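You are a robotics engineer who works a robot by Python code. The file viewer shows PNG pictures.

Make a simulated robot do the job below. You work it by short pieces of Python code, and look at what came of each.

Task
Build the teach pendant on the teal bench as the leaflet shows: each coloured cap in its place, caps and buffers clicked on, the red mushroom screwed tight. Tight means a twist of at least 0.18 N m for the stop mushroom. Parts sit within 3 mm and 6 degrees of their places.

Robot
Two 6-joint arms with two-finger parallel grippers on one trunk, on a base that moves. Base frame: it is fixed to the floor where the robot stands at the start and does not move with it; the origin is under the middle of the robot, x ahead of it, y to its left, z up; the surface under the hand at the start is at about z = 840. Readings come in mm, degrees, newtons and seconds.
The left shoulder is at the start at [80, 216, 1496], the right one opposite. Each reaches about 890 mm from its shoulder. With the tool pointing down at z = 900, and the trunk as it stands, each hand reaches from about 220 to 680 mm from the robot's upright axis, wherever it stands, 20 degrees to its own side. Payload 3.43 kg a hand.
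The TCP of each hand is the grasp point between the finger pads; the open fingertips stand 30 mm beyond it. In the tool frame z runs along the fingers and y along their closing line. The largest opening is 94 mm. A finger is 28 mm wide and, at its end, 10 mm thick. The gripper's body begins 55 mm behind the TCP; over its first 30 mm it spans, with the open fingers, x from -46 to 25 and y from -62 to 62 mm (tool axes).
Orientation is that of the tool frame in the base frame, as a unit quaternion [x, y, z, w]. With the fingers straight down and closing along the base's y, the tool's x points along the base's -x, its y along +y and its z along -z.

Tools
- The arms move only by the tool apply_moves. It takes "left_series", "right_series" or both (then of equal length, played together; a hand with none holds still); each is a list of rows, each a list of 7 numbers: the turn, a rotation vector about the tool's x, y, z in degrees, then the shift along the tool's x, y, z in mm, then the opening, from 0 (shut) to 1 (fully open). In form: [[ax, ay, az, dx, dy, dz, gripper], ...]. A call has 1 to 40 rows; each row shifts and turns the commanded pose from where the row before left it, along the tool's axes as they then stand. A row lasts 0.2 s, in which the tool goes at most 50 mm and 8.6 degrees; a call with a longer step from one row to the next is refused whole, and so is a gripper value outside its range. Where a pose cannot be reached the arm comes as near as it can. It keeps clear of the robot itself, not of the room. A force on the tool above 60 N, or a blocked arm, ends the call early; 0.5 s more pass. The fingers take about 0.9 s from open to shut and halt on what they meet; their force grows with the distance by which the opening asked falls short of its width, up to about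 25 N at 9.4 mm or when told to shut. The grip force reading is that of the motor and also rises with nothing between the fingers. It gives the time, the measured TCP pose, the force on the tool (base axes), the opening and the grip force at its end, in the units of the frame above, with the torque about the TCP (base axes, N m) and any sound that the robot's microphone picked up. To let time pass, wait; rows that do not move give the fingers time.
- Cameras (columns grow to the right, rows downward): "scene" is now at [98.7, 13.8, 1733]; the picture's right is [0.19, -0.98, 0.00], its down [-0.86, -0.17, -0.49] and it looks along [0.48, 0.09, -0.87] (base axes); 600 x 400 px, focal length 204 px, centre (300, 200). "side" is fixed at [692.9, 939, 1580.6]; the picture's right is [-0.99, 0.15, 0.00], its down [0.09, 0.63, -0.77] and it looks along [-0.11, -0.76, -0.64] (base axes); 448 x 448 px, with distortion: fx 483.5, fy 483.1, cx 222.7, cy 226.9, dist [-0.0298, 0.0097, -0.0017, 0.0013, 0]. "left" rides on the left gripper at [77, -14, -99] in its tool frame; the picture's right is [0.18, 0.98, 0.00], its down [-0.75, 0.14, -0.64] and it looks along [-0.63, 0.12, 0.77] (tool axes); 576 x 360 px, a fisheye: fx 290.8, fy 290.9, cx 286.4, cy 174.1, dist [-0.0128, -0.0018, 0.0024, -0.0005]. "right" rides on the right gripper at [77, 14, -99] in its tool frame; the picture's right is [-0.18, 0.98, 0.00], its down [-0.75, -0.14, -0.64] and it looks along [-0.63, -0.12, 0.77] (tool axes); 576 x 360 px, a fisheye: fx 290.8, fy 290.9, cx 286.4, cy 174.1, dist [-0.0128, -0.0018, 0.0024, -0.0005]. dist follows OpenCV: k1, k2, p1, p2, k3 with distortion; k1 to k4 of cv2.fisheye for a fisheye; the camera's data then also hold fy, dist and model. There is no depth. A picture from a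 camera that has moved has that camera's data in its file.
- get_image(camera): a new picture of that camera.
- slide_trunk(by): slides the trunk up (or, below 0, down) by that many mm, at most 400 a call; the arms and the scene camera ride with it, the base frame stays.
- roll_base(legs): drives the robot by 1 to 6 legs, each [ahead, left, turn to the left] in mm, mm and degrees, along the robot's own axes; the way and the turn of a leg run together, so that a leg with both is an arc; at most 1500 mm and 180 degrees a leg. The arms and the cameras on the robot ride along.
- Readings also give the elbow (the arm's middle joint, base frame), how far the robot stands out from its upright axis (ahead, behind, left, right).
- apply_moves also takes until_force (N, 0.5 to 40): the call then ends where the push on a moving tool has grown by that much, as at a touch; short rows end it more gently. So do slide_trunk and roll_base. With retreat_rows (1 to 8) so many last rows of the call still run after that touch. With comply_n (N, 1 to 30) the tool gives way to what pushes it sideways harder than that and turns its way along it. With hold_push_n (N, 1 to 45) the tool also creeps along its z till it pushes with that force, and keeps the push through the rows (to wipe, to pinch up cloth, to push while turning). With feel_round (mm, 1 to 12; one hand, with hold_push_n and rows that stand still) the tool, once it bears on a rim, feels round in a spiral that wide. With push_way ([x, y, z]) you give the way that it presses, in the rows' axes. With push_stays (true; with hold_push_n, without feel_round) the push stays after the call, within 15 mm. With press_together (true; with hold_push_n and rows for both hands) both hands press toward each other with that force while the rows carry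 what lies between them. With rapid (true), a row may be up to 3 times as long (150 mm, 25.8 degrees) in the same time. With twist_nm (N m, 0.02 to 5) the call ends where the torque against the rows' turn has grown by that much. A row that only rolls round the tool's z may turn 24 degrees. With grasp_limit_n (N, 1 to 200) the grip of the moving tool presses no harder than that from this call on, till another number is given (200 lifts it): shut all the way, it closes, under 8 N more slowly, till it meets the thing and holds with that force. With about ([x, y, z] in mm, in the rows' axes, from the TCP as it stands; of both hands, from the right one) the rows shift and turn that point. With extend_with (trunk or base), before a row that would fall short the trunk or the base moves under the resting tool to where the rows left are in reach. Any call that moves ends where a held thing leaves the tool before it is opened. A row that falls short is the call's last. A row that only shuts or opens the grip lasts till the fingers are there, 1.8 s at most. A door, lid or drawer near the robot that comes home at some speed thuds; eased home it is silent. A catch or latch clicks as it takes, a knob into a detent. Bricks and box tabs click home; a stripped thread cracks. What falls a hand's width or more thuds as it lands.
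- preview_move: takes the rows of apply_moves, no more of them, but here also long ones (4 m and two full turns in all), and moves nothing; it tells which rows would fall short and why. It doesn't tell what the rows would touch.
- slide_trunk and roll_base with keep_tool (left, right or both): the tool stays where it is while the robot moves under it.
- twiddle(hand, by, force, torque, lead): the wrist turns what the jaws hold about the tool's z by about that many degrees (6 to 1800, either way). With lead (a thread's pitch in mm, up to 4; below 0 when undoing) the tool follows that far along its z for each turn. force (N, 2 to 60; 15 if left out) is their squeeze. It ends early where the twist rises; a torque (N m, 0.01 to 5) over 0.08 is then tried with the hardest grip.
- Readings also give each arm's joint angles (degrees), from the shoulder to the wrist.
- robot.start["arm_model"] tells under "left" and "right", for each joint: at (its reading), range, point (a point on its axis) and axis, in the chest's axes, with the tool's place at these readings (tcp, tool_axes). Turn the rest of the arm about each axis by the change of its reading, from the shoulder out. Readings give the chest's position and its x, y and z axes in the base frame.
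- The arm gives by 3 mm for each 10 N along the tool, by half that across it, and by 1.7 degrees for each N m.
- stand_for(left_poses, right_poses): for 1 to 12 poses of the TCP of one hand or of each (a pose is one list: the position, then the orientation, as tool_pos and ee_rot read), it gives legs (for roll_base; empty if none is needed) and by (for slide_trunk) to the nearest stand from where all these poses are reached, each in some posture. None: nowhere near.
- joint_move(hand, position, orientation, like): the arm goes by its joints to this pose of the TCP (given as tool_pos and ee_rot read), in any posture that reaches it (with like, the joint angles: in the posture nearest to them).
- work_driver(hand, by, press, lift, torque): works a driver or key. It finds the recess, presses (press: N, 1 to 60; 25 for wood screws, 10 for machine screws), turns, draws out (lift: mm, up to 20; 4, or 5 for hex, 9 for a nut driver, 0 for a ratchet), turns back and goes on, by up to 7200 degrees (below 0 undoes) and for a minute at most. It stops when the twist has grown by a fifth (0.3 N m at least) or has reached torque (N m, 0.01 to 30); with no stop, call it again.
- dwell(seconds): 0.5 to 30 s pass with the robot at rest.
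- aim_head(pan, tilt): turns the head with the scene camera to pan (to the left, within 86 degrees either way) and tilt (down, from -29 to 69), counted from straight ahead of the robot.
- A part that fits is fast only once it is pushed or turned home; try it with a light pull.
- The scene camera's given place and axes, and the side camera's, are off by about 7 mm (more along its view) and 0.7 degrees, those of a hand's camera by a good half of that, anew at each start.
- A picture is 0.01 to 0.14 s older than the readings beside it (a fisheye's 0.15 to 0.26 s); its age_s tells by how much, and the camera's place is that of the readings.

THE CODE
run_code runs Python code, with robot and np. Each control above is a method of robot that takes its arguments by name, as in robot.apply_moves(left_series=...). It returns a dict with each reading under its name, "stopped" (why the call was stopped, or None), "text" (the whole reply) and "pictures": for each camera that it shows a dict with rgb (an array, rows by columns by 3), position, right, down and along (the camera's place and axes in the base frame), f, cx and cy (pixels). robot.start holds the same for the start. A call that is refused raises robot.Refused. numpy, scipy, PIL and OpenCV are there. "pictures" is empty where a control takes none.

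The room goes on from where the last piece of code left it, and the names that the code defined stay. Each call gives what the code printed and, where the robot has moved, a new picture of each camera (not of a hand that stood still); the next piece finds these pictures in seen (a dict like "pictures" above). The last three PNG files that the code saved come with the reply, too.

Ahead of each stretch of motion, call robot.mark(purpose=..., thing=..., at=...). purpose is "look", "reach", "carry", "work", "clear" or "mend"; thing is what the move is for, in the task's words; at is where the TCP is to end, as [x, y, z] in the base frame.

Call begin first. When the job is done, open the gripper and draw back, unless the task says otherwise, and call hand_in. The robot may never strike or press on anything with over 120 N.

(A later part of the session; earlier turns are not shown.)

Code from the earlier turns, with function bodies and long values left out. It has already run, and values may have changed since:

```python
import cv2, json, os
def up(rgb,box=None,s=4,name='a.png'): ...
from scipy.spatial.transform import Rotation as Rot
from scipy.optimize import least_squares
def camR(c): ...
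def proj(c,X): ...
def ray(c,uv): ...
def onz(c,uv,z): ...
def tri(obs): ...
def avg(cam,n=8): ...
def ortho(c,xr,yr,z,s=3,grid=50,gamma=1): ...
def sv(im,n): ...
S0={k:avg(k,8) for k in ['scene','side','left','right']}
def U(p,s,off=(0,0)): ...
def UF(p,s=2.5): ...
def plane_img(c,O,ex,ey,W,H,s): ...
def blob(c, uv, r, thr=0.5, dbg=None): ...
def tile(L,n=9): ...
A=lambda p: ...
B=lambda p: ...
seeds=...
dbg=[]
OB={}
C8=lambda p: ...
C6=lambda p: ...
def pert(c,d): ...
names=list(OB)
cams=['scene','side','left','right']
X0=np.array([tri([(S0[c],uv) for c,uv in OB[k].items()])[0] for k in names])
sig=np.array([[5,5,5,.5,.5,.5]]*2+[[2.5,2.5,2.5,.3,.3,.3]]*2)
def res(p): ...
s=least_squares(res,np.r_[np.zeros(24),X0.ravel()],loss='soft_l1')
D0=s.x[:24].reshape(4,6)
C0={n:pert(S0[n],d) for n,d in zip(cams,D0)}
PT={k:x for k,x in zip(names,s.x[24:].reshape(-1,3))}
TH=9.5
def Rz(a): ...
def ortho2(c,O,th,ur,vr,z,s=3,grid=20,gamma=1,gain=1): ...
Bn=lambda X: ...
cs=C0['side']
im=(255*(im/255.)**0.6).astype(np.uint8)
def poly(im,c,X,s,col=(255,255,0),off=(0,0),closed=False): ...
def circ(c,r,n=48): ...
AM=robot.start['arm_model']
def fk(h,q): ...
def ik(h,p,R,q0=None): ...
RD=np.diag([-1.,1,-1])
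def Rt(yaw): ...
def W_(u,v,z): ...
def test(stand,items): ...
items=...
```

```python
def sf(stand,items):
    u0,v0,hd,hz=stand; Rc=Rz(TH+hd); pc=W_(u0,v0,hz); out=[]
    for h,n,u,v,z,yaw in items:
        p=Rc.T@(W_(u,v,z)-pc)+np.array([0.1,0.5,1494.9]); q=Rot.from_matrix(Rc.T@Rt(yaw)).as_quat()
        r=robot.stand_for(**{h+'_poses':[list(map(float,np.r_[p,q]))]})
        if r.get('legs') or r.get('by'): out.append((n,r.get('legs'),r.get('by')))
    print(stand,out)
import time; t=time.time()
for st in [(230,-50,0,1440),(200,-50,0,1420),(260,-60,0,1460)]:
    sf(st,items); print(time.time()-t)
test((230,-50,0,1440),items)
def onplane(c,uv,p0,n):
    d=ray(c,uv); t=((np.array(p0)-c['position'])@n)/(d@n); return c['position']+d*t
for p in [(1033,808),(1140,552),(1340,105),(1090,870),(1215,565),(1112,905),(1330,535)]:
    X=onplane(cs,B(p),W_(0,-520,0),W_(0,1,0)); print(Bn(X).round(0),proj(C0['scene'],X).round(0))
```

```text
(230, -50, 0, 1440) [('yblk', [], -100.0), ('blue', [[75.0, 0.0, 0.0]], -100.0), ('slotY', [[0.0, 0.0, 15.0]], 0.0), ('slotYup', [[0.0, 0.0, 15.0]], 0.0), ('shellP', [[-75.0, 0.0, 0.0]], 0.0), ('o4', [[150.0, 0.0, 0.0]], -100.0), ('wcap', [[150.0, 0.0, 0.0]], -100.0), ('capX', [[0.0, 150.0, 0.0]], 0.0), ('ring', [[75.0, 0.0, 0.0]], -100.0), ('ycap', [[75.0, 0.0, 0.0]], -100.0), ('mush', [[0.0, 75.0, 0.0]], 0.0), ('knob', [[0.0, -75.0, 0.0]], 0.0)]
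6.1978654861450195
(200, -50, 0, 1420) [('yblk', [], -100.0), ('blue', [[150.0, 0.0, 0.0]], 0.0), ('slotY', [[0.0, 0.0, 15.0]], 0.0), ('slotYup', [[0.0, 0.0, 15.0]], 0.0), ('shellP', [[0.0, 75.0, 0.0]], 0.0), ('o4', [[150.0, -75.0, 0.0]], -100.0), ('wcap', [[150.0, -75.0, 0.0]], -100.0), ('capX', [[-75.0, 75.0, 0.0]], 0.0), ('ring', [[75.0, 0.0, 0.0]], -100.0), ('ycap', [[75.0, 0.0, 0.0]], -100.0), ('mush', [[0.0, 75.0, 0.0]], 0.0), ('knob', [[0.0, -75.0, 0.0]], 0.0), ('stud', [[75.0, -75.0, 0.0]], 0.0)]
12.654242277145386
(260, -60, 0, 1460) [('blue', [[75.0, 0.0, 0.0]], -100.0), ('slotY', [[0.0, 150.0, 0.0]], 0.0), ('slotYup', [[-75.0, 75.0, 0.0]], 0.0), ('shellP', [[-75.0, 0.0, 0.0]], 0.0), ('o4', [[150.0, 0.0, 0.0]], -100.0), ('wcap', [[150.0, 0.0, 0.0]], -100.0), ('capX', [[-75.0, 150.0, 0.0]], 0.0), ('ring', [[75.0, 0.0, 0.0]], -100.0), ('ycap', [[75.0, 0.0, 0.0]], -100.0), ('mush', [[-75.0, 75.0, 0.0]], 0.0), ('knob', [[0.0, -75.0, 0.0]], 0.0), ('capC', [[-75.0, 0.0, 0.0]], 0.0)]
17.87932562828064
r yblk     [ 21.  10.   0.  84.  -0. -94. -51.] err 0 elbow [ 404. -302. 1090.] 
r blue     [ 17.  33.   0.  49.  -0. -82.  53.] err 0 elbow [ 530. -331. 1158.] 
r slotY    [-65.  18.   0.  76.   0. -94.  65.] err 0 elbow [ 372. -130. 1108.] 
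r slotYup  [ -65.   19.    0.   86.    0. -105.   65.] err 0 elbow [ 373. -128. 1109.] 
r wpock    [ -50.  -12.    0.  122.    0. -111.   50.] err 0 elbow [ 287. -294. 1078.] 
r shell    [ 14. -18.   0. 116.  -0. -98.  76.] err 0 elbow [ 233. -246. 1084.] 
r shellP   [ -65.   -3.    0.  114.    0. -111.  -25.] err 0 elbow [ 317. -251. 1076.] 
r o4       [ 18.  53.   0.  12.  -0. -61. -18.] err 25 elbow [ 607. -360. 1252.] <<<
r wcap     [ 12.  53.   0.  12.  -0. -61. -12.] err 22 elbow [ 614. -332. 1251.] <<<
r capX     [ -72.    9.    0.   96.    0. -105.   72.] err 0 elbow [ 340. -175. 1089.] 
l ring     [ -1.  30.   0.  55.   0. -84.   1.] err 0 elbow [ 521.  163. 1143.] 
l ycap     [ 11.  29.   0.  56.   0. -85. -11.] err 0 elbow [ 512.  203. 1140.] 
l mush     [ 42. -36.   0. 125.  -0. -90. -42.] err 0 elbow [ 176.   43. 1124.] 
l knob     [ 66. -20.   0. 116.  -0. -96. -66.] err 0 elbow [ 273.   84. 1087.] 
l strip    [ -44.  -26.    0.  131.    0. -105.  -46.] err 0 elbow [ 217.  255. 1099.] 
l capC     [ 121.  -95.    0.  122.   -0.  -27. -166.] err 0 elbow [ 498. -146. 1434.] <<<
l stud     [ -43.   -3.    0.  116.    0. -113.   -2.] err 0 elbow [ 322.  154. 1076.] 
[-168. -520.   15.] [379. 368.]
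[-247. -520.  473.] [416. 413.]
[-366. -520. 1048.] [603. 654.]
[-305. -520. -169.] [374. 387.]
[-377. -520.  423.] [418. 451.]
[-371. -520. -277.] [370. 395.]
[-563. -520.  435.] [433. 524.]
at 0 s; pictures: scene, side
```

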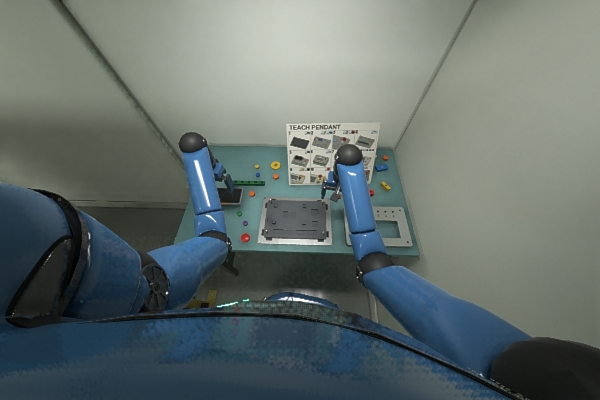

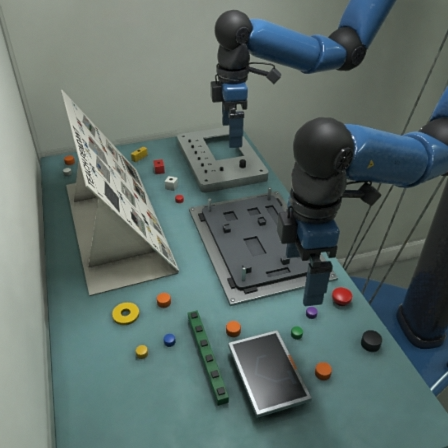

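```python
for p in [(1033,808),(1090,870),(1112,905),(1260,1000)]: print(onz(cs,B(p),250).round(0))
def pv(stand,items):
    u0,v0,hd,hz=stand; Rc=Rz(TH+hd); pc=W_(u0,v0,hz); print(stand)
    for h,n,u,v,z,yaw in items:
        p=Rc.T@(W_(u,v,z)-pc)+np.array([0.1,0.5,1494.9]); R=Rc.T@Rt(yaw)
        p0=np.array(robot.start[h+'_tool_pos'])
        d1=np.array([0,0,p[2]-p0[2]]); d2=p-p0-d1
        rows=[list(map(float,np.r_[0,0,0,RD.T@d1,1])),list(map(float,np.r_[np.degrees(Rot.from_matrix(RD.T@R).as_rotvec()),RD.T@d2,1]))]
        try: t=robot.preview_move(**{h+'_series':rows})['text']
        except robot.Refused as e: t='REF '+str(e)
        if 'short' in t or 'REF' in t: print('  ',n,t[:260])
pv((230,-50,0,1440),items)
pv((200,-30,0,1440),items)
```

```text
[  36. -319.  250.]
[   2. -203.  250.]
[  -3. -144.  250.]
[-117.   17.  250.]
(230, -50, 0, 1440)
   slotY right hand would fall short: row 2 (row 2: the arm would meet the robot's body; short by 70.0 mm and 0.0 degrees; no clear posture reaches the last pose from here; it does with the base -71.0 mm ahead and 71.0 to the left; it does with the tool turned by [21.0
   slotYup right hand would fall short: row 2 (row 2: the arm would meet the robot's body; short by 69.0 mm and 0.0 degrees; no clear posture reaches the last pose from here; it does with the base -71.0 mm ahead and 71.0 to the left; it does with the tool turned by [0.0,
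   shellP right hand would fall short: row 2 (row 2: the arm would meet the robot's body; short by 29.0 mm and 8.0 degrees; no clear posture reaches the last pose from here; it does with the base 0.0 mm ahead and 100.0 to the left; it does with the tool turned by [11.0,
   o4 right hand would fall short: row 2 (row 2: the arm is stretched; short by 64.0 mm and 0.0 degrees; the last pose is in reach with the trunk moved by -100.0 mm; with extend_with the robot looks for a place from which the rows are in reach)
   wcap right hand would fall short: row 2 (row 2: the arm is stretched; short by 59.0 mm and 0.0 degrees; the last pose is in reach with the trunk moved by -200.0 mm; with extend_with the robot looks for a place from which the rows are in reach)
   capX right hand would fall short: row 2 (row 2: the arm would meet the robot's body; short by 104.0 mm and 0.0 degrees; no clear posture reaches the last pose from here; it does with the base 0.0 mm ahead and 200.0 to the left; with extend_with the robot looks for 
   mush left hand would fall short: row 2 (row 2: the arm would meet the robot's body; short by 120.0 mm and 0.0 degrees; no clear posture reaches the last pose from here; it does with the base 0.0 mm ahead and 100.0 to the left; it does with the tool turned by [21.0,
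   knob left hand would fall short: row 2 (row 2: the arm would meet the robot's body; short by 80.0 mm and 0.0 degrees; no clear posture reaches the last pose from here; it does with the base -100.0 mm ahead and 0.0 to the left; it does with the tool turned by [-15.0
(200, -30, 0, 1440)
   slotY right hand would fall short: row 2 (row 2: the arm would meet the robot's body; short by 34.0 mm and 0.0 degrees; no clear posture reaches the last pose from here; it does with the base 0.0 mm ahead and 100.0 to the left; it does with the tool turned by [0.0, 
   slotYup right hand would fall short: row 2 (row 2: the arm would meet the robot's body; short by 32.0 mm and 0.0 degrees; no clear posture reaches the last pose from here; it does with the base 0.0 mm ahead and 100.0 to the left; it does with the tool turned by [0.0, 
   o4 right hand would fall short: row 2 (row 2: the arm is stretched; short by 118.0 mm and 0.0 degrees; the last pose is in reach with the trunk moved by -200.0 mm; with extend_with the robot looks for a place from which the rows are in reach)
   wcap right hand would fall short: row 2 (row 2: the arm is stretched; short by 110.0 mm and 0.0 degrees; the last pose is in reach with the trunk moved by -150.0 mm; with extend_with the robot looks for a place from which the rows are in reach)
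   capX right hand would fall short: row 2 (row 2: the arm would meet the robot's body; short by 68.0 mm and 0.0 degrees; no clear posture reaches the last pose from here; it does with the base 0.0 mm ahead and 100.0 to the left; it does with the tool turned by [0.0, 
   mush left hand would fall short: row 2 (row 2: the arm would meet the robot's body; short by 88.0 mm and 0.0 degrees; no clear posture reaches the last pose from here; it does with the base 71.0 mm ahead and 71.0 to the left; it does with the tool turned by [11.0, 
   knob left hand would fall short: row 2 (row 2: the arm would meet the robot's body; short by 63.0 mm and 0.0 degrees; no clear posture reaches the last pose from here; it does with the base -100.0 mm ahead and 0.0 to the left; it does with the tool turned by [-11.0
at 0 s; pictures: scene, side
```

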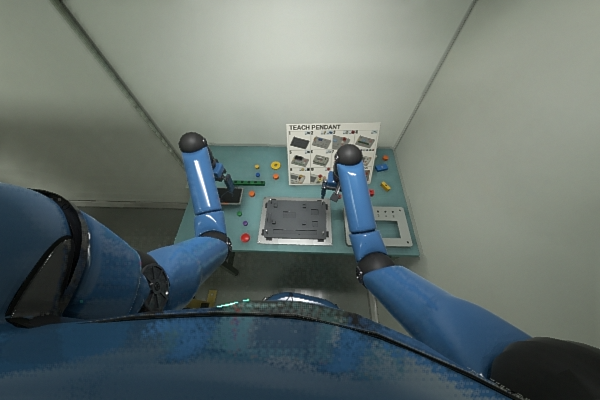

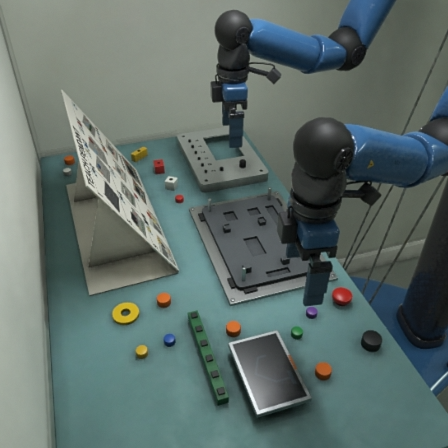

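```python
import re
def okR(r,a,dz):
    # right hand: radius r and bearing a from its shoulder, dz under the shoulder
    sh=np.array([79.7,-215.3]); p0=np.array(robot.start['right_tool_pos'])
    z=1494.9-dz
    pm=np.r_[sh+450*np.array([np.cos(np.radians(a)),np.sin(np.radians(a))]),z]
    p=np.r_[sh+r*np.array([np.cos(np.radians(a)),np.sin(np.radians(a))]),z]
    rows=[list(map(float,np.r_[0,0,0,RD.T@d,1])) for d in (np.array([0,0,z-p0[2]]),pm-p0-np.array([0,0,z-p0[2]]),p-pm)]
    t=robot.preview_move(right_series=rows)['text']
    m=re.search(r'row 3: (.*?); short by ([\d.]+)',t)
    return ('row 2:' in t, None if not m else (m.group(1)[:30],float(m.group(2))))
t=time.time()
for dz in (480,560,620):
    for a in (-60,-40,-20,0,30,45,55,60,65):
        o=okR(100,a,dz); print(dz,a,o[0],o[1] and (o[1][0],100+o[1][1]))
print(time.time()-t)
```

```text
480 -60 False ("the arm would meet the robot's", 263.0)
480 -40 False ("the arm would meet the robot's", 250.0)
480 -20 False ("the arm would meet the robot's", 189.0)
480 0 False None
480 30 False None
480 45 False ("the arm would meet the robot's", 170.0)
480 55 False ("the arm would meet the robot's", 208.0)
480 60 True None
480 65 True None
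560 -60 False ("the arm would meet the robot's", 276.0)
560 -40 False ("the arm would meet the robot's", 262.0)
560 -20 False ("the arm would meet the robot's", 194.0)
560 0 False None
560 30 False None
560 45 False ("the arm would meet the robot's", 171.0)
560 55 False ("the arm would meet the robot's", 209.0)
560 60 True None
560 65 True None
620 -60 False ("the arm would meet the robot's", 274.0)
620 -40 False ("the arm would meet the robot's", 259.0)
620 -20 False ("the arm would meet the robot's", 187.0)
620 0 False None
620 30 False None
620 45 False ("the arm would meet the robot's", 170.0)
620 55 False ("the arm would meet the robot's", 206.0)
620 60 True None
620 65 True None
11.192931652069092
at 0 s; pictures: scene, side
```

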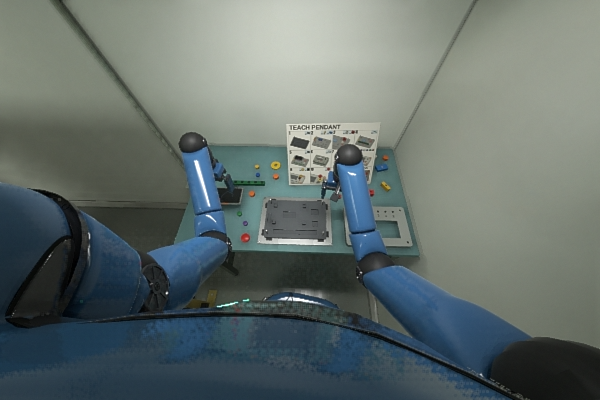

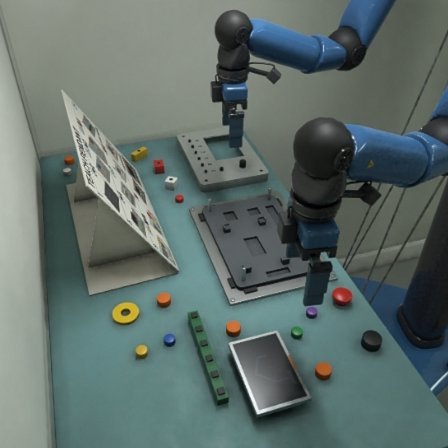

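```python
L1,L2=364.4,319.7
def margin(h,st,u,v,z):
    u0,v0,hd,hz=st; s=1 if h=='left' else -1; c,sn=np.cos(np.radians(hd)),np.sin(np.radians(hd))
    su=u0+80*c-216*s*sn; sv_=v0+80*sn+216*s*c
    r=np.hypot(u-su,v-sv_); a=(np.degrees(np.arctan2(v-sv_,u-su))-hd)*(-s)   # + is across
    dz=hz-z-205; d=np.hypot(r,dz); m1=678-d
    dd=np.minimum(d,683)
    fa=np.degrees(np.arctan2(r,dz)+np.arccos(np.clip((L2**2+dd**2-L1**2)/(2*L2*dd),-1,1)))
    m2=(108-fa)*5; m3=np.radians(55-a)*r
    m4=r-np.interp(a,[-90,-60,-40,-20,0,30,45,55],[280,277,263,195,110,110,172,210])
    return np.minimum(np.minimum(m1,m2),np.minimum(m3,m4))
G=np.meshgrid(np.arange(60,330,10.),np.arange(-120,220,10.),np.arange(-30,41,2.5),np.arange(1280,1501,10.),indexing='ij')
def best(its,n=3,cond=None):
    m=np.full(G[0].shape,1e9)
    for h,u,v,zs in its:
        for z in zs: m=np.minimum(m,margin(h,G,u,v,z))
    if cond is not None: m=np.where(cond,m,-1e9)
    idx=np.argsort(-m.ravel())[:n]
    return [([float(g.ravel()[i]) for g in G],round(float(m.ravel()[i]))) for i in idx]
R_='right';L_='left'
s23=[(R_,702,-417,(872,940)),(R_,827,-419,(872,940)),(R_,505,160,(885,950)),(R_,525,65,(885,950)),(R_,648,-241,(872,940)),(R_,660,-335,(872,940)),(R_,485,-55,(885,950)),(R_,547,-55,(885,950))]
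s45=[(L_,710,300,(872,940)),(L_,615,375,(872,940)),(L_,445,35,(885,950)),(L_,528,68,(885,950))]
s6=[(R_,543,-325,(885,960)),(R_,448,30,(900,960))]
s7L=[(L_,754,151,(872,940)),(L_,644,263,(872,940)),(L_,523,400,(872,940)),(L_,586,158,(905,950)),(L_,431,158,(905,950)),(L_,431,-87,(905,950))]
s7L2=s7L[:-1]+[(L_,586,-87,(905,950))]
s78R=[(R_,899,-453,(872,920)),(R_,910,-396,(872,920)),(R_,642,-176,(872,940)),(R_,440,15,(905,940)),(R_,440,125,(905,940))]
s8L=[(L_,820,261,(872,940)),(L_,766,250,(872,940)),(L_,532,307,(872,940)),(L_,483,271,(872,940)),(L_,440,-50,(905,945)),(L_,440,90,(905,945))]
s9=[(L_,833,160,(870,940)),(L_,405,375,(875,950)),(L_,410,257,(880,960)),(L_,547,-55,(905,960)),(L_,483,-55,(905,955))]
for n,its in dict(s23=s23,s2345=s23+s45,s23456=s23+s45+s6,s456=s45+s6,s4567=s45+s6+s7L,s4567b=s45+s6+s7L2,s78R=s78R+[(R_,586,-87,(905,950))],s78Rb=s78R+[(R_,431,-87,(905,950))],s78R_nored=s78R[:2]+s78R[3:4]+[(R_,586,-87,(905,950))],s8L=s8L,s89=s8L+s9,s789=s7L+s8L+s9,s9=s9).items():
    print(n,best(its))
```

```text
s23 [([200.0, -120.0, 25.0, 1480.0], 49), ([200.0, -110.0, 25.0, 1470.0], 47), ([210.0, -80.0, 22.5, 1470.0], 47)]
s2345 [([200.0, -60.0, 17.5, 1460.0], 35), ([200.0, -70.0, 17.5, 1460.0], 32), ([210.0, -80.0, 20.0, 1460.0], 32)]
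s23456 [([170.0, -90.0, 15.0, 1450.0], 19), ([180.0, -100.0, 15.0, 1450.0], 18), ([180.0, -100.0, 15.0, 1460.0], 18)]
s456 [([130.0, 110.0, -17.5, 1500.0], 64), ([130.0, 120.0, -17.5, 1500.0], 64), ([140.0, 120.0, -17.5, 1500.0], 64)]
s4567 [([90.0, 70.0, -22.5, 1460.0], 36), ([130.0, 50.0, -12.5, 1470.0], 36), ([100.0, 70.0, -20.0, 1460.0], 36)]
s4567b [([160.0, 80.0, -7.5, 1470.0], 37), ([170.0, 40.0, -2.5, 1470.0], 37), ([160.0, 70.0, -7.5, 1470.0], 37)]
s78R [([220.0, -120.0, 37.5, 1450.0], 32), ([220.0, -120.0, 35.0, 1450.0], 30), ([220.0, -100.0, 35.0, 1440.0], 27)]
s78Rb [([190.0, -120.0, 40.0, 1430.0], 21), ([190.0, -120.0, 37.5, 1430.0], 20), ([200.0, -120.0, 32.5, 1430.0], 19)]
s78R_nored [([220.0, -120.0, 40.0, 1450.0], 33), ([220.0, -120.0, 37.5, 1450.0], 32), ([230.0, -120.0, 40.0, 1450.0], 32)]
s8L [([170.0, 210.0, -27.5, 1470.0], 44), ([170.0, 210.0, -27.5, 1480.0], 43), ([160.0, 190.0, -25.0, 1460.0], 42)]
s89 [([200.0, -70.0, 10.0, 1420.0], -7), ([200.0, -80.0, 10.0, 1420.0], -7), ([190.0, -60.0, 7.5, 1420.0], -7)]
s789 [([200.0, -110.0, 10.0, 1420.0], -10), ([160.0, -30.0, 2.5, 1410.0], -12), ([160.0, -40.0, 2.5, 1410.0], -12)]
s9 [([170.0, 210.0, -12.5, 1410.0], -2), ([230.0, -90.0, 15.0, 1430.0], -4), ([230.0, -100.0, 15.0, 1430.0], -4)]
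at 0 s; pictures: none, as the robot has not moved
```

```python
allA=s23+s45+s6+s7L2
print(best(allA,8))
for st in [(170,-80,12.5,1450),(175,-85,13.5,1450)]:
    print(st,[(h[0],u,v,int(min(margin(h,st,u,v,z) for z in zs))) for h,u,v,zs in allA])
print(best(s8L+[s9[0],s9[3]])); print(best(s9[1:]))
pv((172,-85,13.5,1450),[('right','blue',827,-419,872,-70),('right','slotY',505,160,890,0),('right','shell',543,-325,885,-90),('right','shellP',448,30,950,90),('left','strip',445,35,940,-90),('left','o1',754,151,872,0),('left','pin',431,158,910,0),('left','o3',523,400,872,0)])
```

```text
[([180.0, -70.0, 12.5, 1450.0], 18), ([180.0, -80.0, 12.5, 1450.0], 16), ([180.0, -60.0, 12.5, 1450.0], 15), ([180.0, -80.0, 12.5, 1460.0], 14), ([170.0, -110.0, 12.5, 1440.0], 13), ([180.0, -50.0, 12.5, 1450.0], 13), ([180.0, -90.0, 12.5, 1460.0], 12), ([180.0, -90.0, 12.5, 1450.0], 12)]
(170, -80, 12.5, 1450) [('r', 702, -417, 53), ('r', 827, -419, 12), ('r', 505, 160, 28), ('r', 525, 65, 38), ('r', 648, -241, 38), ('r', 660, -335, 40), ('r', 485, -55, 27), ('r', 547, -55, 27), ('l', 710, 300, 29), ('l', 615, 375, 66), ('l', 445, 35, 29), ('l', 528, 68, 28), ('r', 543, -325, 22), ('r', 448, 30, 19), ('l', 754, 151, 11), ('l', 644, 263, 61), ('l', 523, 400, 47), ('l', 586, 158, 33), ('l', 431, 158, 36), ('l', 586, -87, 50)]
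(175, -85, 13.5, 1450) [('r', 702, -417, 50), ('r', 827, -419, 19), ('r', 505, 160, 27), ('r', 525, 65, 38), ('r', 648, -241, 37), ('r', 660, -335, 39), ('r', 485, -55, 28), ('r', 547, -55, 27), ('l', 710, 300, 28), ('l', 615, 375, 67), ('l', 445, 35, 30), ('l', 528, 68, 27), ('r', 543, -325, 23), ('r', 448, 30, 19), ('l', 754, 151, 12), ('l', 644, 263, 61), ('l', 523, 400, 47), ('l', 586, 158, 33), ('l', 431, 158, 36), ('l', 586, -87, 49)]
[([180.0, 210.0, -27.5, 1450.0], 33), ([170.0, 200.0, -27.5, 1450.0], 29), ([180.0, 210.0, -27.5, 1460.0], 28)]
[([140.0, -80.0, 10.0, 1500.0], 69), ([100.0, -20.0, 5.0, 1500.0], 69), ([120.0, -60.0, 7.5, 1500.0], 69)]
(172, -85, 13.5, 1450)
at 0 s; pictures: scene, side
```

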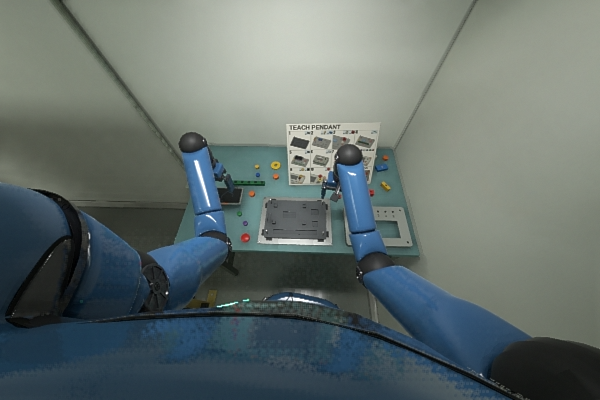

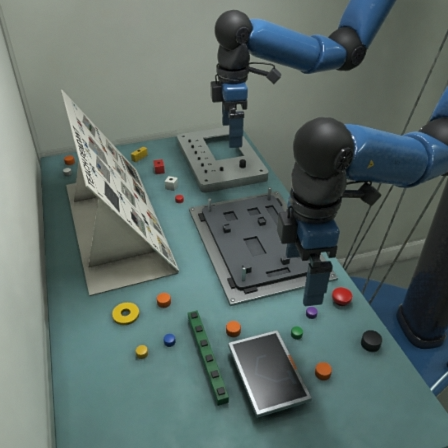

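```python
LAST=dict(robot.start); VIEWS=[]
def upd(r,show=True):
    for k,v in r.items():
        if k not in ('pictures',): LAST[k]=v
    if show: print('stopped:',r.get('stopped'),'| t',r.get('time_s'))
    return r
def pose(h):
    return np.array(LAST[h+'_tool_pos'],float),Rot.from_quat(LAST[h+'_ee_rot']).as_matrix()
def yawof(R): 
    x=Rz(-TH)@R[:,0]; return np.degrees(np.arctan2(-x[1],-x[0]))
def st(h):
    p,R=pose(h); print(h,'uvz',Bn(p).round(1),'yaw',round(yawof(R),2),'zax',np.degrees(Bn(R[:,2])[:2]).round(2),'F',Bn(LAST[h+'_contact_force']).round(1),'T',Bn(LAST[h+'_wrist_torque']).round(2),'w',LAST[h+'_grip_width'],'gf',LAST[h+'_grip_force'],'q',LAST[h+'_joint angles'])
def snap(h,tag,n=6):
    c=avg(h,n); c['tag']=tag; c['hand']=h
    if h in('left','right'): c['tp'],c['tR']=pose(h); c['w']=LAST[h+'_grip_width']; c['q']=list(LAST[h+'_joint angles'])
    c['chest']=np.array(LAST['chest position']); c['chestR']=np.array(LAST['chest axes'])
    VIEWS.append(c); return c
for h in ['left','right']:
    c=S0[h]; c['tag']=h[0].upper()+'0'; c['hand']=h; c['tp'],c['tR']=pose(h); c['w']=94; c['q']=list(LAST[h+'_joint angles']); c['chest']=np.array(LAST['chest position']); c['chestR']=np.array(LAST['chest axes']); VIEWS.append(c)
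def leg_to(u,v,hd):
    x,y,a=LAST['robot x, y, heading']; d=Rz(-a)@(W_(u,v,0)-np.array([x,y,0])); th=np.radians(TH+hd-a)
    if abs(th)<1e-3: return [float(d[0]),float(d[1]),0.]
    V=np.array([[np.sin(th),-(1-np.cos(th))],[1-np.cos(th),np.sin(th)]])/th
    l=np.linalg.solve(V,d[:2]); return [float(l[0]),float(l[1]),float(np.degrees(th))]
leg=leg_to(178,-76,12.7); print(leg)
robot.mark(purpose='reach',thing='yellow block',at=[float(x) for x in W_(703,3,1018)])
r=upd(robot.roll_base(legs=[leg])); print(r['text'])
if not r['stopped']:
    r=upd(robot.slide_trunk(by=-45)); print(r['text'])
    x,y,a=LAST['robot x, y, heading']; print(Bn([x,y,0]),a-TH); st('left'); st('right')
    L1v=snap('left','L1'); R1v=snap('right','R1'); SC1=snap('scene','SC1'); SD1=snap('side','SD1')
    up(R1v['rgb'][::-1,::-1],None,2.5,'a.png'); up(L1v['rgb'][::-1,::-1],None,2.5,'b.png'); up(SC1['rgb'],(180,120,520,320),4,'c.png')
```

```text
[174.73870564549344, -82.06798918938688, 22.0]
stopped: None | t 2.5
time_s: 2.5
left_tool_pos: [478.5, 531.0, 1064.0]
left_ee_rot: [-0.19, 0.982, 0.0, 0.0]
left_contact_force: [-0.2, -0.1, 0.3]
left_wrist_torque: [0.0, -0.04, 0.02]
left_grip_width: 94.0
left_grip_force: 0.1
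left_joint angles: [27.3, 19.9, 0.0, 95.2, 0.0, -115.1, -27.3]
left_elbow: [280.9, 300.7, 1166.8]
right_tool_pos: [690.8, 114.5, 1063.1]
right_ee_rot: [-0.191, 0.982, 0.0, 0.001]
right_contact_force: [0.3, 0.0, 0.4]
right_wrist_torque: [0.01, 0.0, -0.01]
right_grip_width: 94.0
right_grip_force: 0.1
right_joint angles: [-21.5, 23.3, 0.0, 89.9, 0.0, -113.2, 21.5]
right_elbow: [466.3, -96.6, 1178.1]
trunk travel left (down, up): [-827.0, 13.0]
robot x, y, heading: [184.3, -50.7, 22.0]
stands out: [580.0, 381.0, 489.0, 350.0]
chest position: [184.5, -50.3, 1495.8]
chest axes: [[0.927, 0.3751, 0.0005], [-0.3751, 0.927, -0.0001], [-0.0005, -0.0001, 1.0]]
head pan, tilt: [11.2, 60.8]
stopped: None | t 3.6
time_s: 3.6
left_tool_pos: [478.8, 530.3, 1019.7]
left_ee_rot: [-0.19, 0.982, 0.0, 0.0]
left_contact_force: [0.2, 0.4, -0.1]
left_wrist_torque: [0.02, 0.02, 0.02]
left_grip_width: 94.0
left_grip_force: 0.1
left_joint angles: [27.3, 19.9, 0.0, 95.2, 0.0, -115.1, -27.3]
left_elbow: [279.8, 300.6, 1122.4]
right_tool_pos: [689.8, 113.9, 1019.5]
right_ee_rot: [-0.191, 0.982, 0.0, 0.001]
right_contact_force: [-0.2, -0.3, -0.2]
right_wrist_torque: [0.03, 0.01, -0.01]
right_grip_width: 94.0
right_grip_force: 0.1
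right_joint angles: [-21.5, 23.3, 0.0, 89.8, 0.0, -113.2, 21.5]
right_elbow: [468.3, -96.1, 1134.0]
trunk travel left (down, up): [-782.0, 58.0]
robot x, y, heading: [184.4, -50.7, 22.0]
stands out: [580.0, 381.0, 489.0, 350.0]
chest position: [184.3, -48.2, 1451.0]
chest axes: [[0.9271, 0.3748, 0.0002], [-0.3748, 0.9271, 0.0], [-0.0002, -0.0001, 1.0]]
head pan, tilt: [11.2, 60.8]
[173.50315131 -80.43945852   0.        ] 12.5
left uvz [ 559.8  444.  1019.7] yaw 12.4 zax [0. 0.] F [ 0.3  0.4 -0.1] T [0.02 0.02 0.02] w 94.0 gf 0.1 q [27.3, 19.9, 0.0, 95.2, 0.0, -115.1, -27.3]
right uvz [ 699.1   -1.5 1019.5] yaw 12.51 zax [0.11 0.  ] F [-0.2 -0.3 -0.2] T [ 0.03  0.   -0.01] w 94.0 gf 0.1 q [-21.5, 23.3, 0.0, 89.8, 0.0, -113.2, 21.5]
at 4 s; pictures: scene, right, left, side, a.png, b.png, c.png
```

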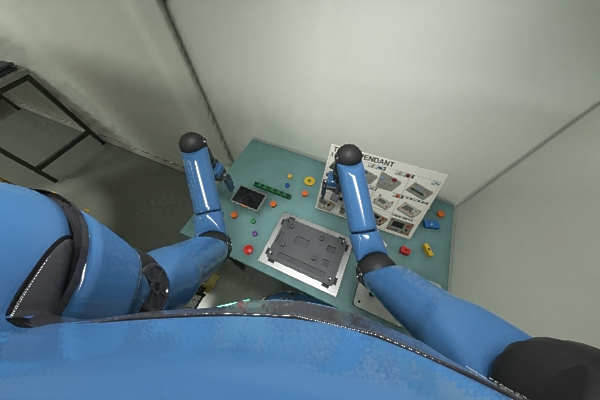

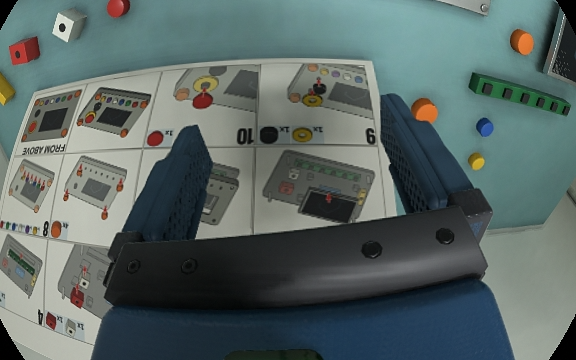

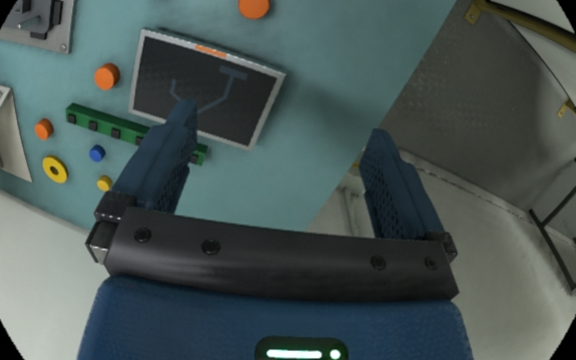

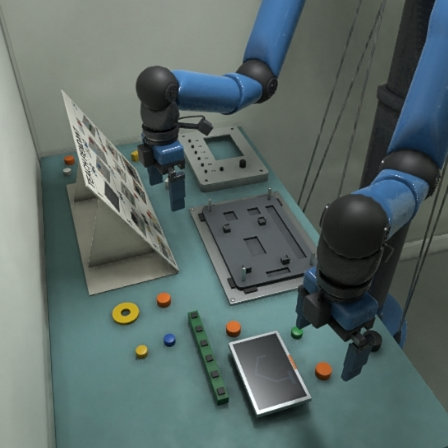

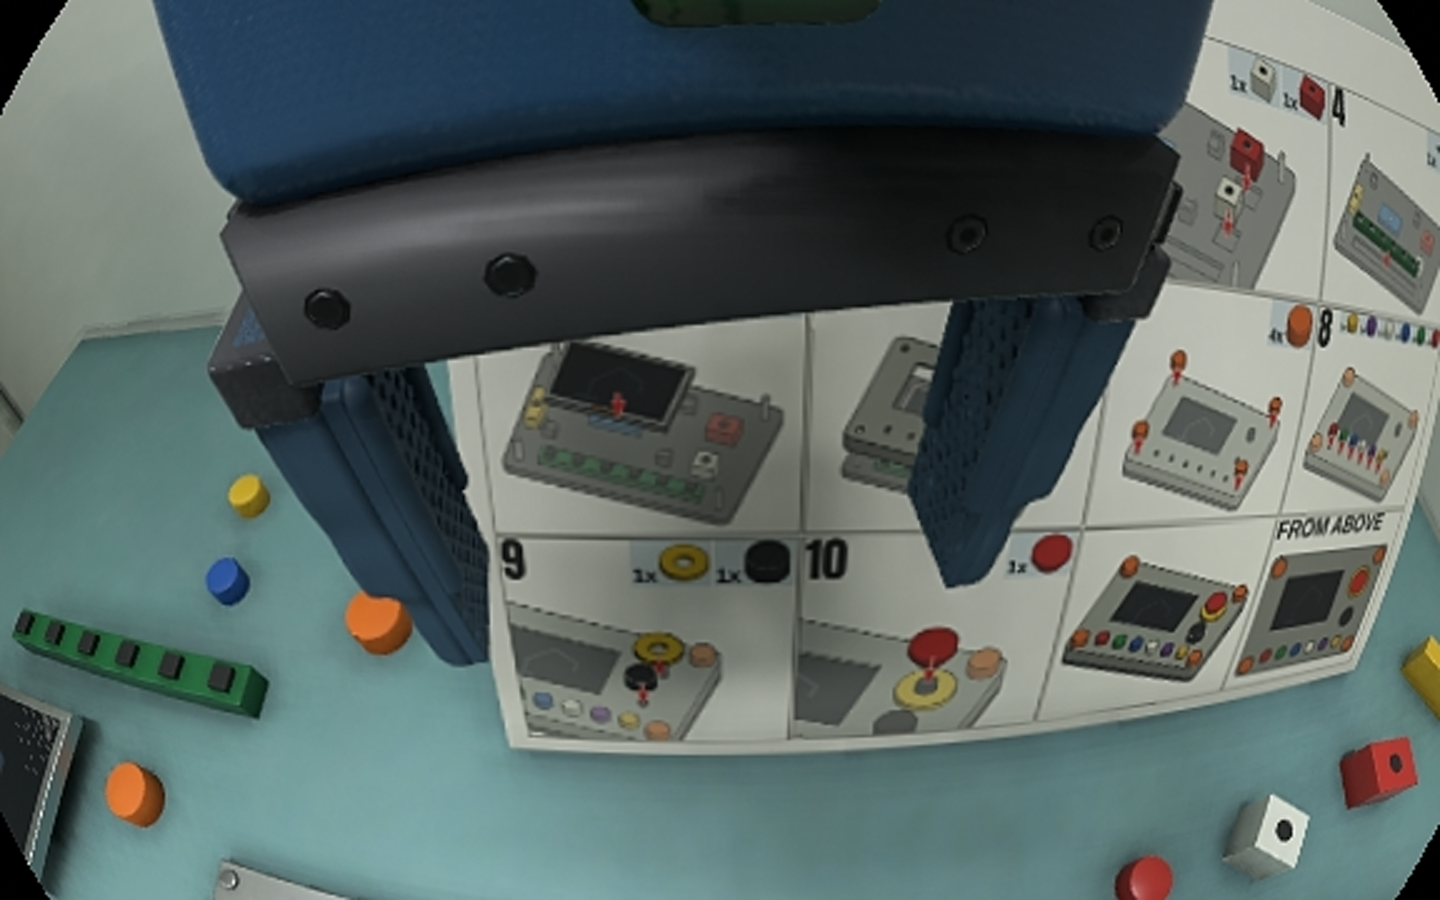

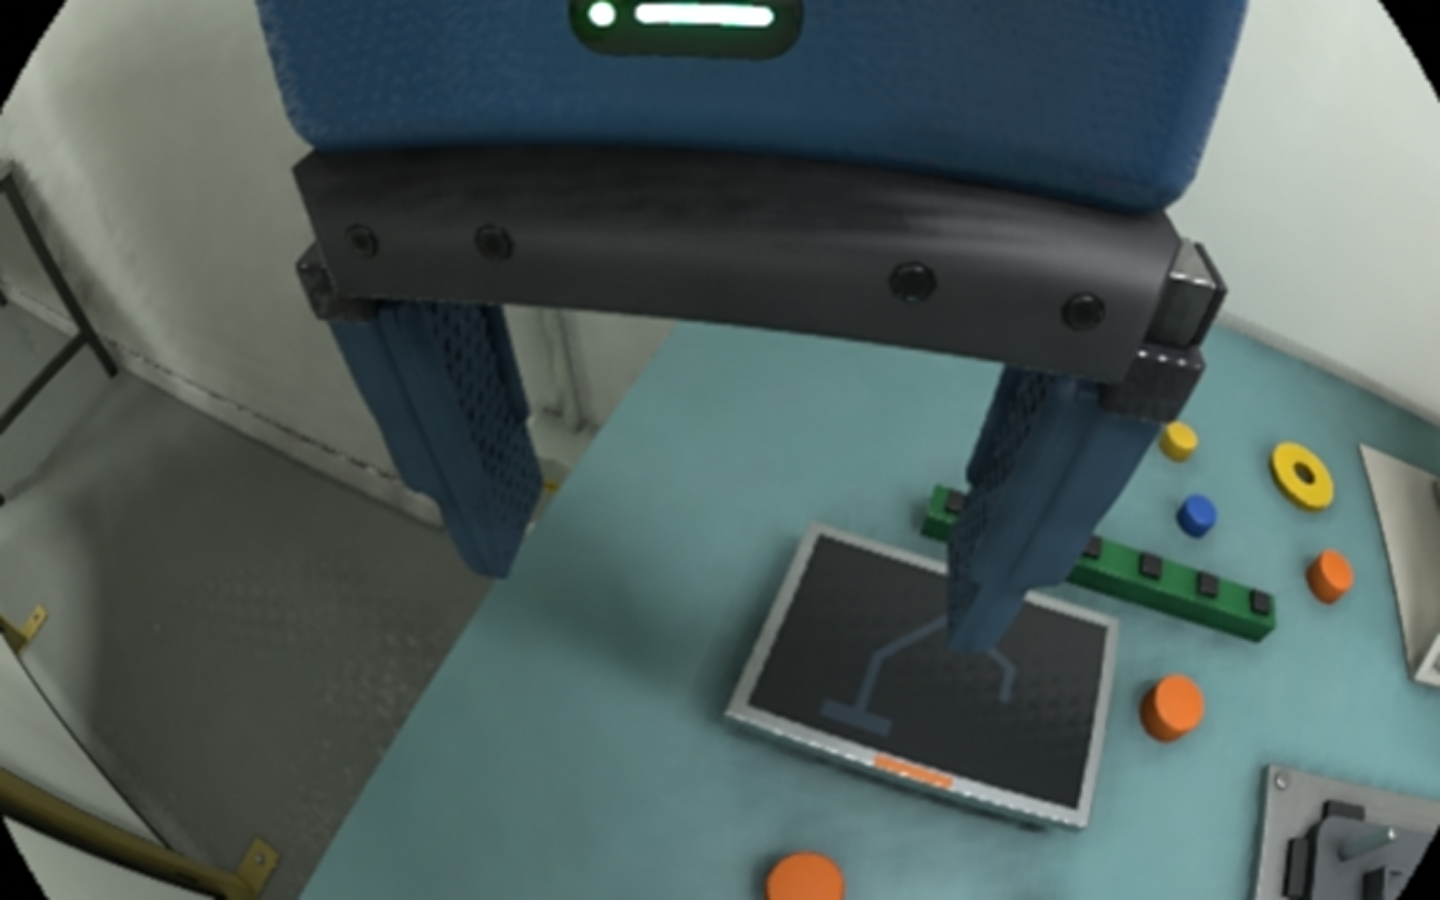

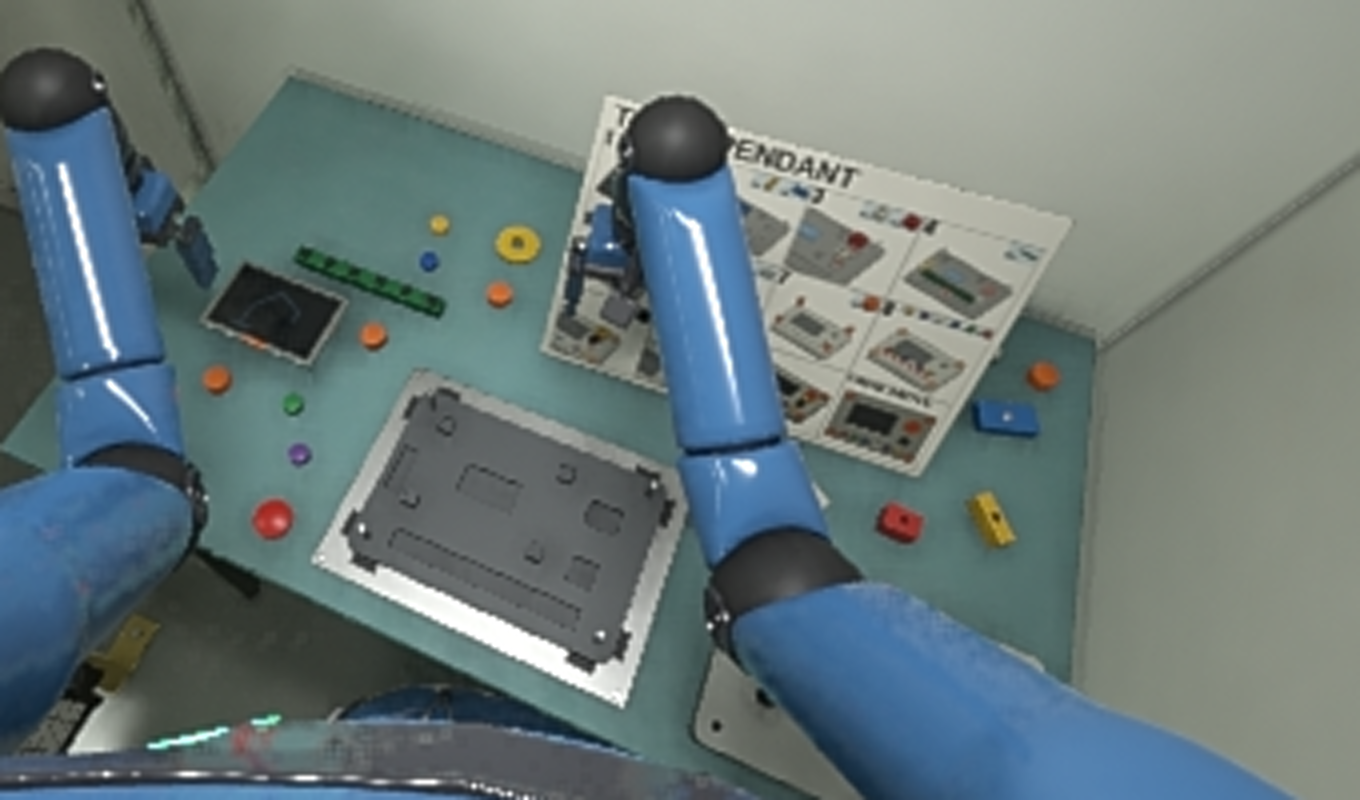

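```python
ex=(PT['lfTR']-PT['lfTL']); Wd=np.linalg.norm(ex); ex/=Wd; ey=PT['lfBL']-PT['lfTL']; Hd=np.linalg.norm(ey); ey/=Hd
O=PT['lfTL']
sv(plane_img(R1v,O+200*ex+15*ey,ex,ey,230,290,5),'a.png')
sv(plane_img(R1v,O+100*ey-5*ex,ex,ey,230,205,5.5),'b.png')
sv(plane_img(SC1,O+15*ey-5*ex,ex,ey,430,110,3.5),'c.png')
```

```text
at 4 s; pictures: a.png, b.png, c.png
```

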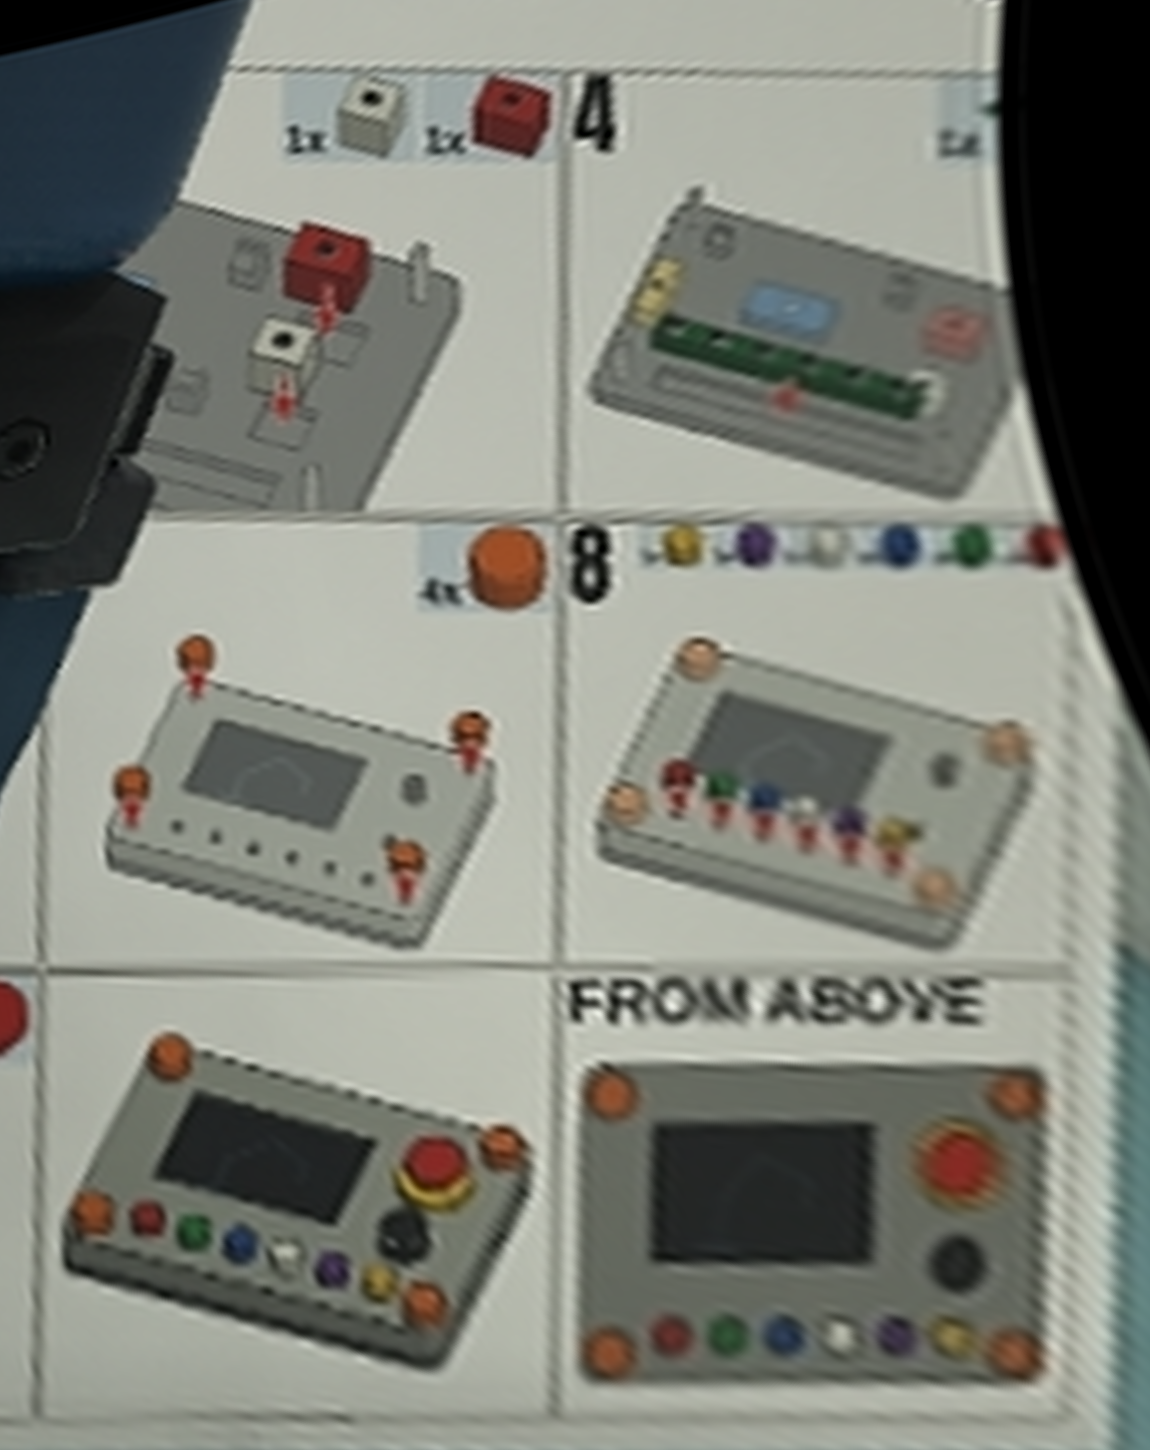

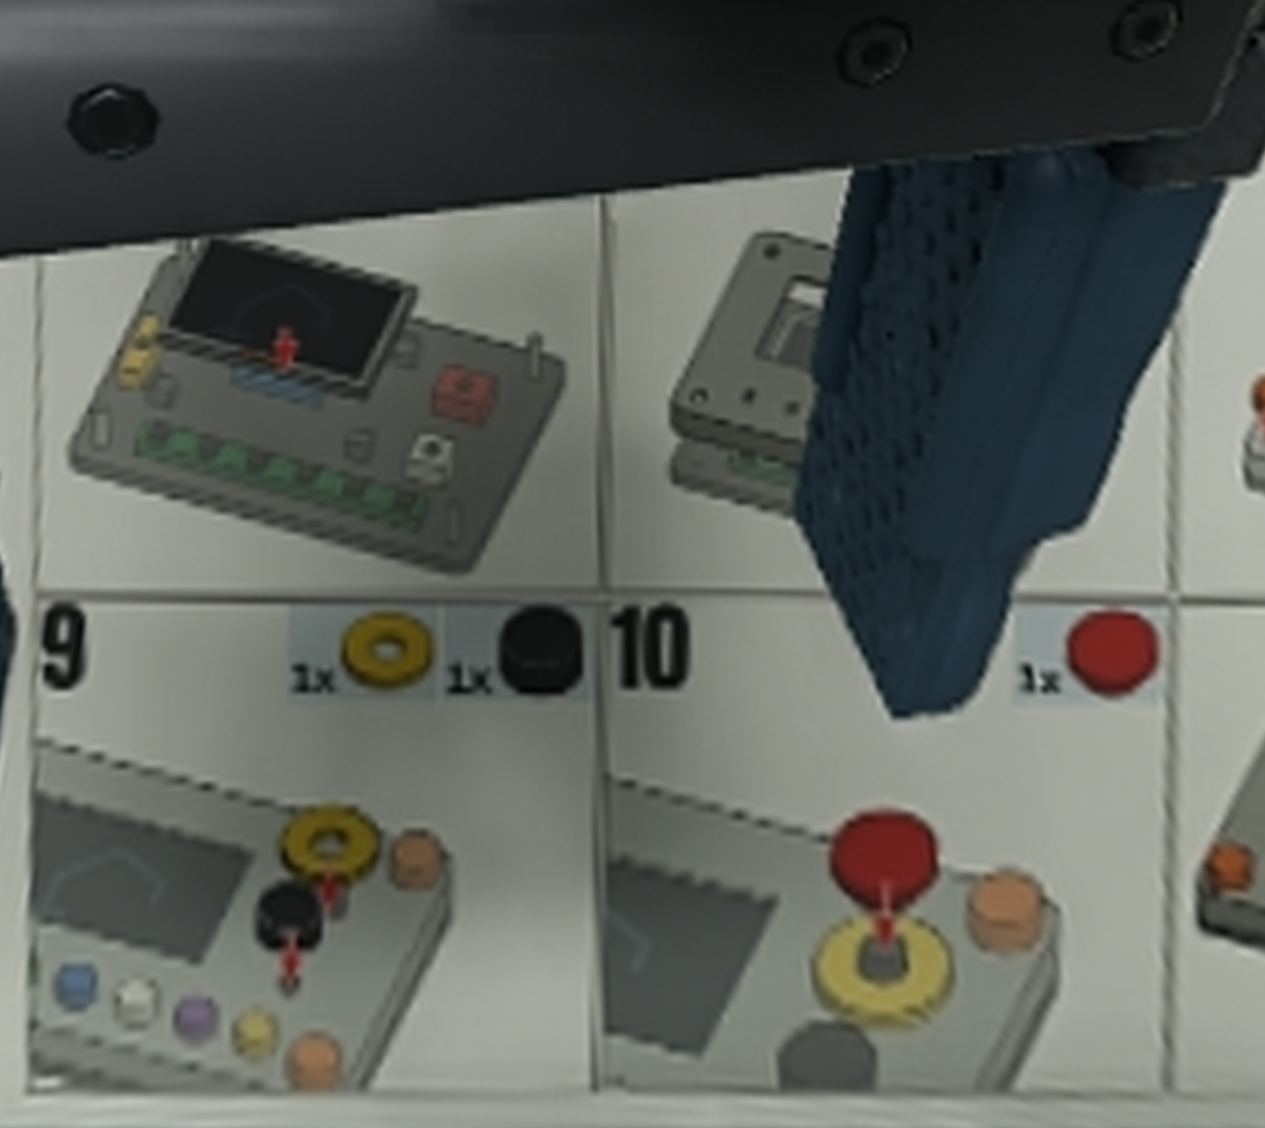

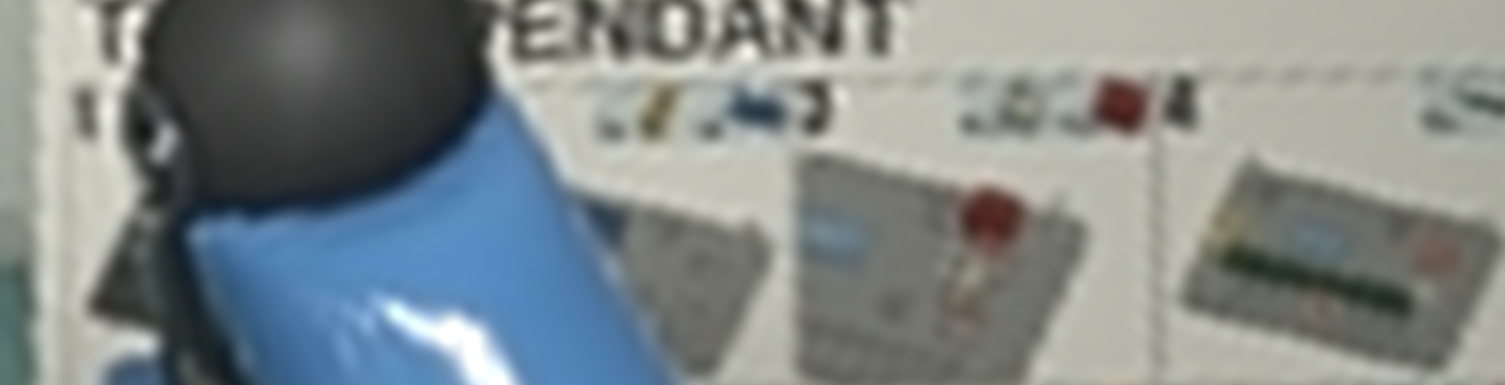

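```python
for c in VIEWS:
    if 'tp' in c:
        print(c['tag'],(c['tR'].T@(c['position']-c['tp'])).round(1),(camR(c)@c['tR']).round(4).tolist(), 'fk',(c['chestR'].T@fk(c['hand'],c['q'])[0]+c['chest']-c['tp']).round(1))
def nomcam(h):
    cc=[c for c in VIEWS if c['hand']==h]; M=np.mean([camR(c)@c['tR'] for c in cc],0); u_,_,v_=np.linalg.svd(M); M=u_@v_
    c=dict(cc[0]); c['position']=np.array([77.,-14 if h=='left' else 14,-99]); c['right'],c['down'],c['along']=M; return c
NOM={h:nomcam(h) for h in ['left','right']}
def seg(a,b,n=12): return np.linspace(np.array(a,float),np.array(b,float),n)
def fingers(w):
    L=[]
    for s in (1,-1):
        y=s*w/2
        L+=[seg([14,y,-40],[14,y,30]),seg([-14,y,-40],[-14,y,30]),seg([14,y,30],[-14,y,30]),seg([14,y,30],[14,y+s*10,30]),seg([14,y+s*10,30],[14,y+s*10,10])]
    return L
for h,nm in (('left','a.png'),('right','b.png')):
    c=NOM[h]; box=(90,80,500,290); s=3.6
    g=(255*(c['rgb']/255.)**0.55).astype(np.uint8)
    im=cv2.resize(g[box[1]:box[3],box[0]:box[2]],None,fx=s,fy=s,interpolation=cv2.INTER_CUBIC)
    for L in fingers(94): poly(im,c,L,s,off=box[:2])
    sv(im,nm)
```

```text
L0 [ 80.  -14.8 -99.3] [[0.1828, 0.9831, -0.001], [-0.7537, 0.1395, -0.6422], [-0.6312, 0.1181, 0.7665]] fk [-1.1  0.3  0.3]
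R0 [ 77.2  14.4 -98.6] [[-0.1834, 0.983, -0.0014], [-0.7536, -0.1416, -0.6419], [-0.6312, -0.1166, 0.7668]] fk [-0.6 -0.1 -0.8]
L1 [ 78.6 -13.9 -98.9] [[0.1853, 0.9827, -0.0006], [-0.7544, 0.1419, -0.641], [-0.6298, 0.1193, 0.7676]] fk [-0.5  1.2 -0.2]
R1 [ 75.2  15.1 -99.5] [[-0.1842, 0.9829, 0.0001], [-0.7552, -0.1414, -0.64], [-0.629, -0.118, 0.7684]] fk [ 0.1  0.9 -0.8]
at 4 s; pictures: a.png, b.png
```

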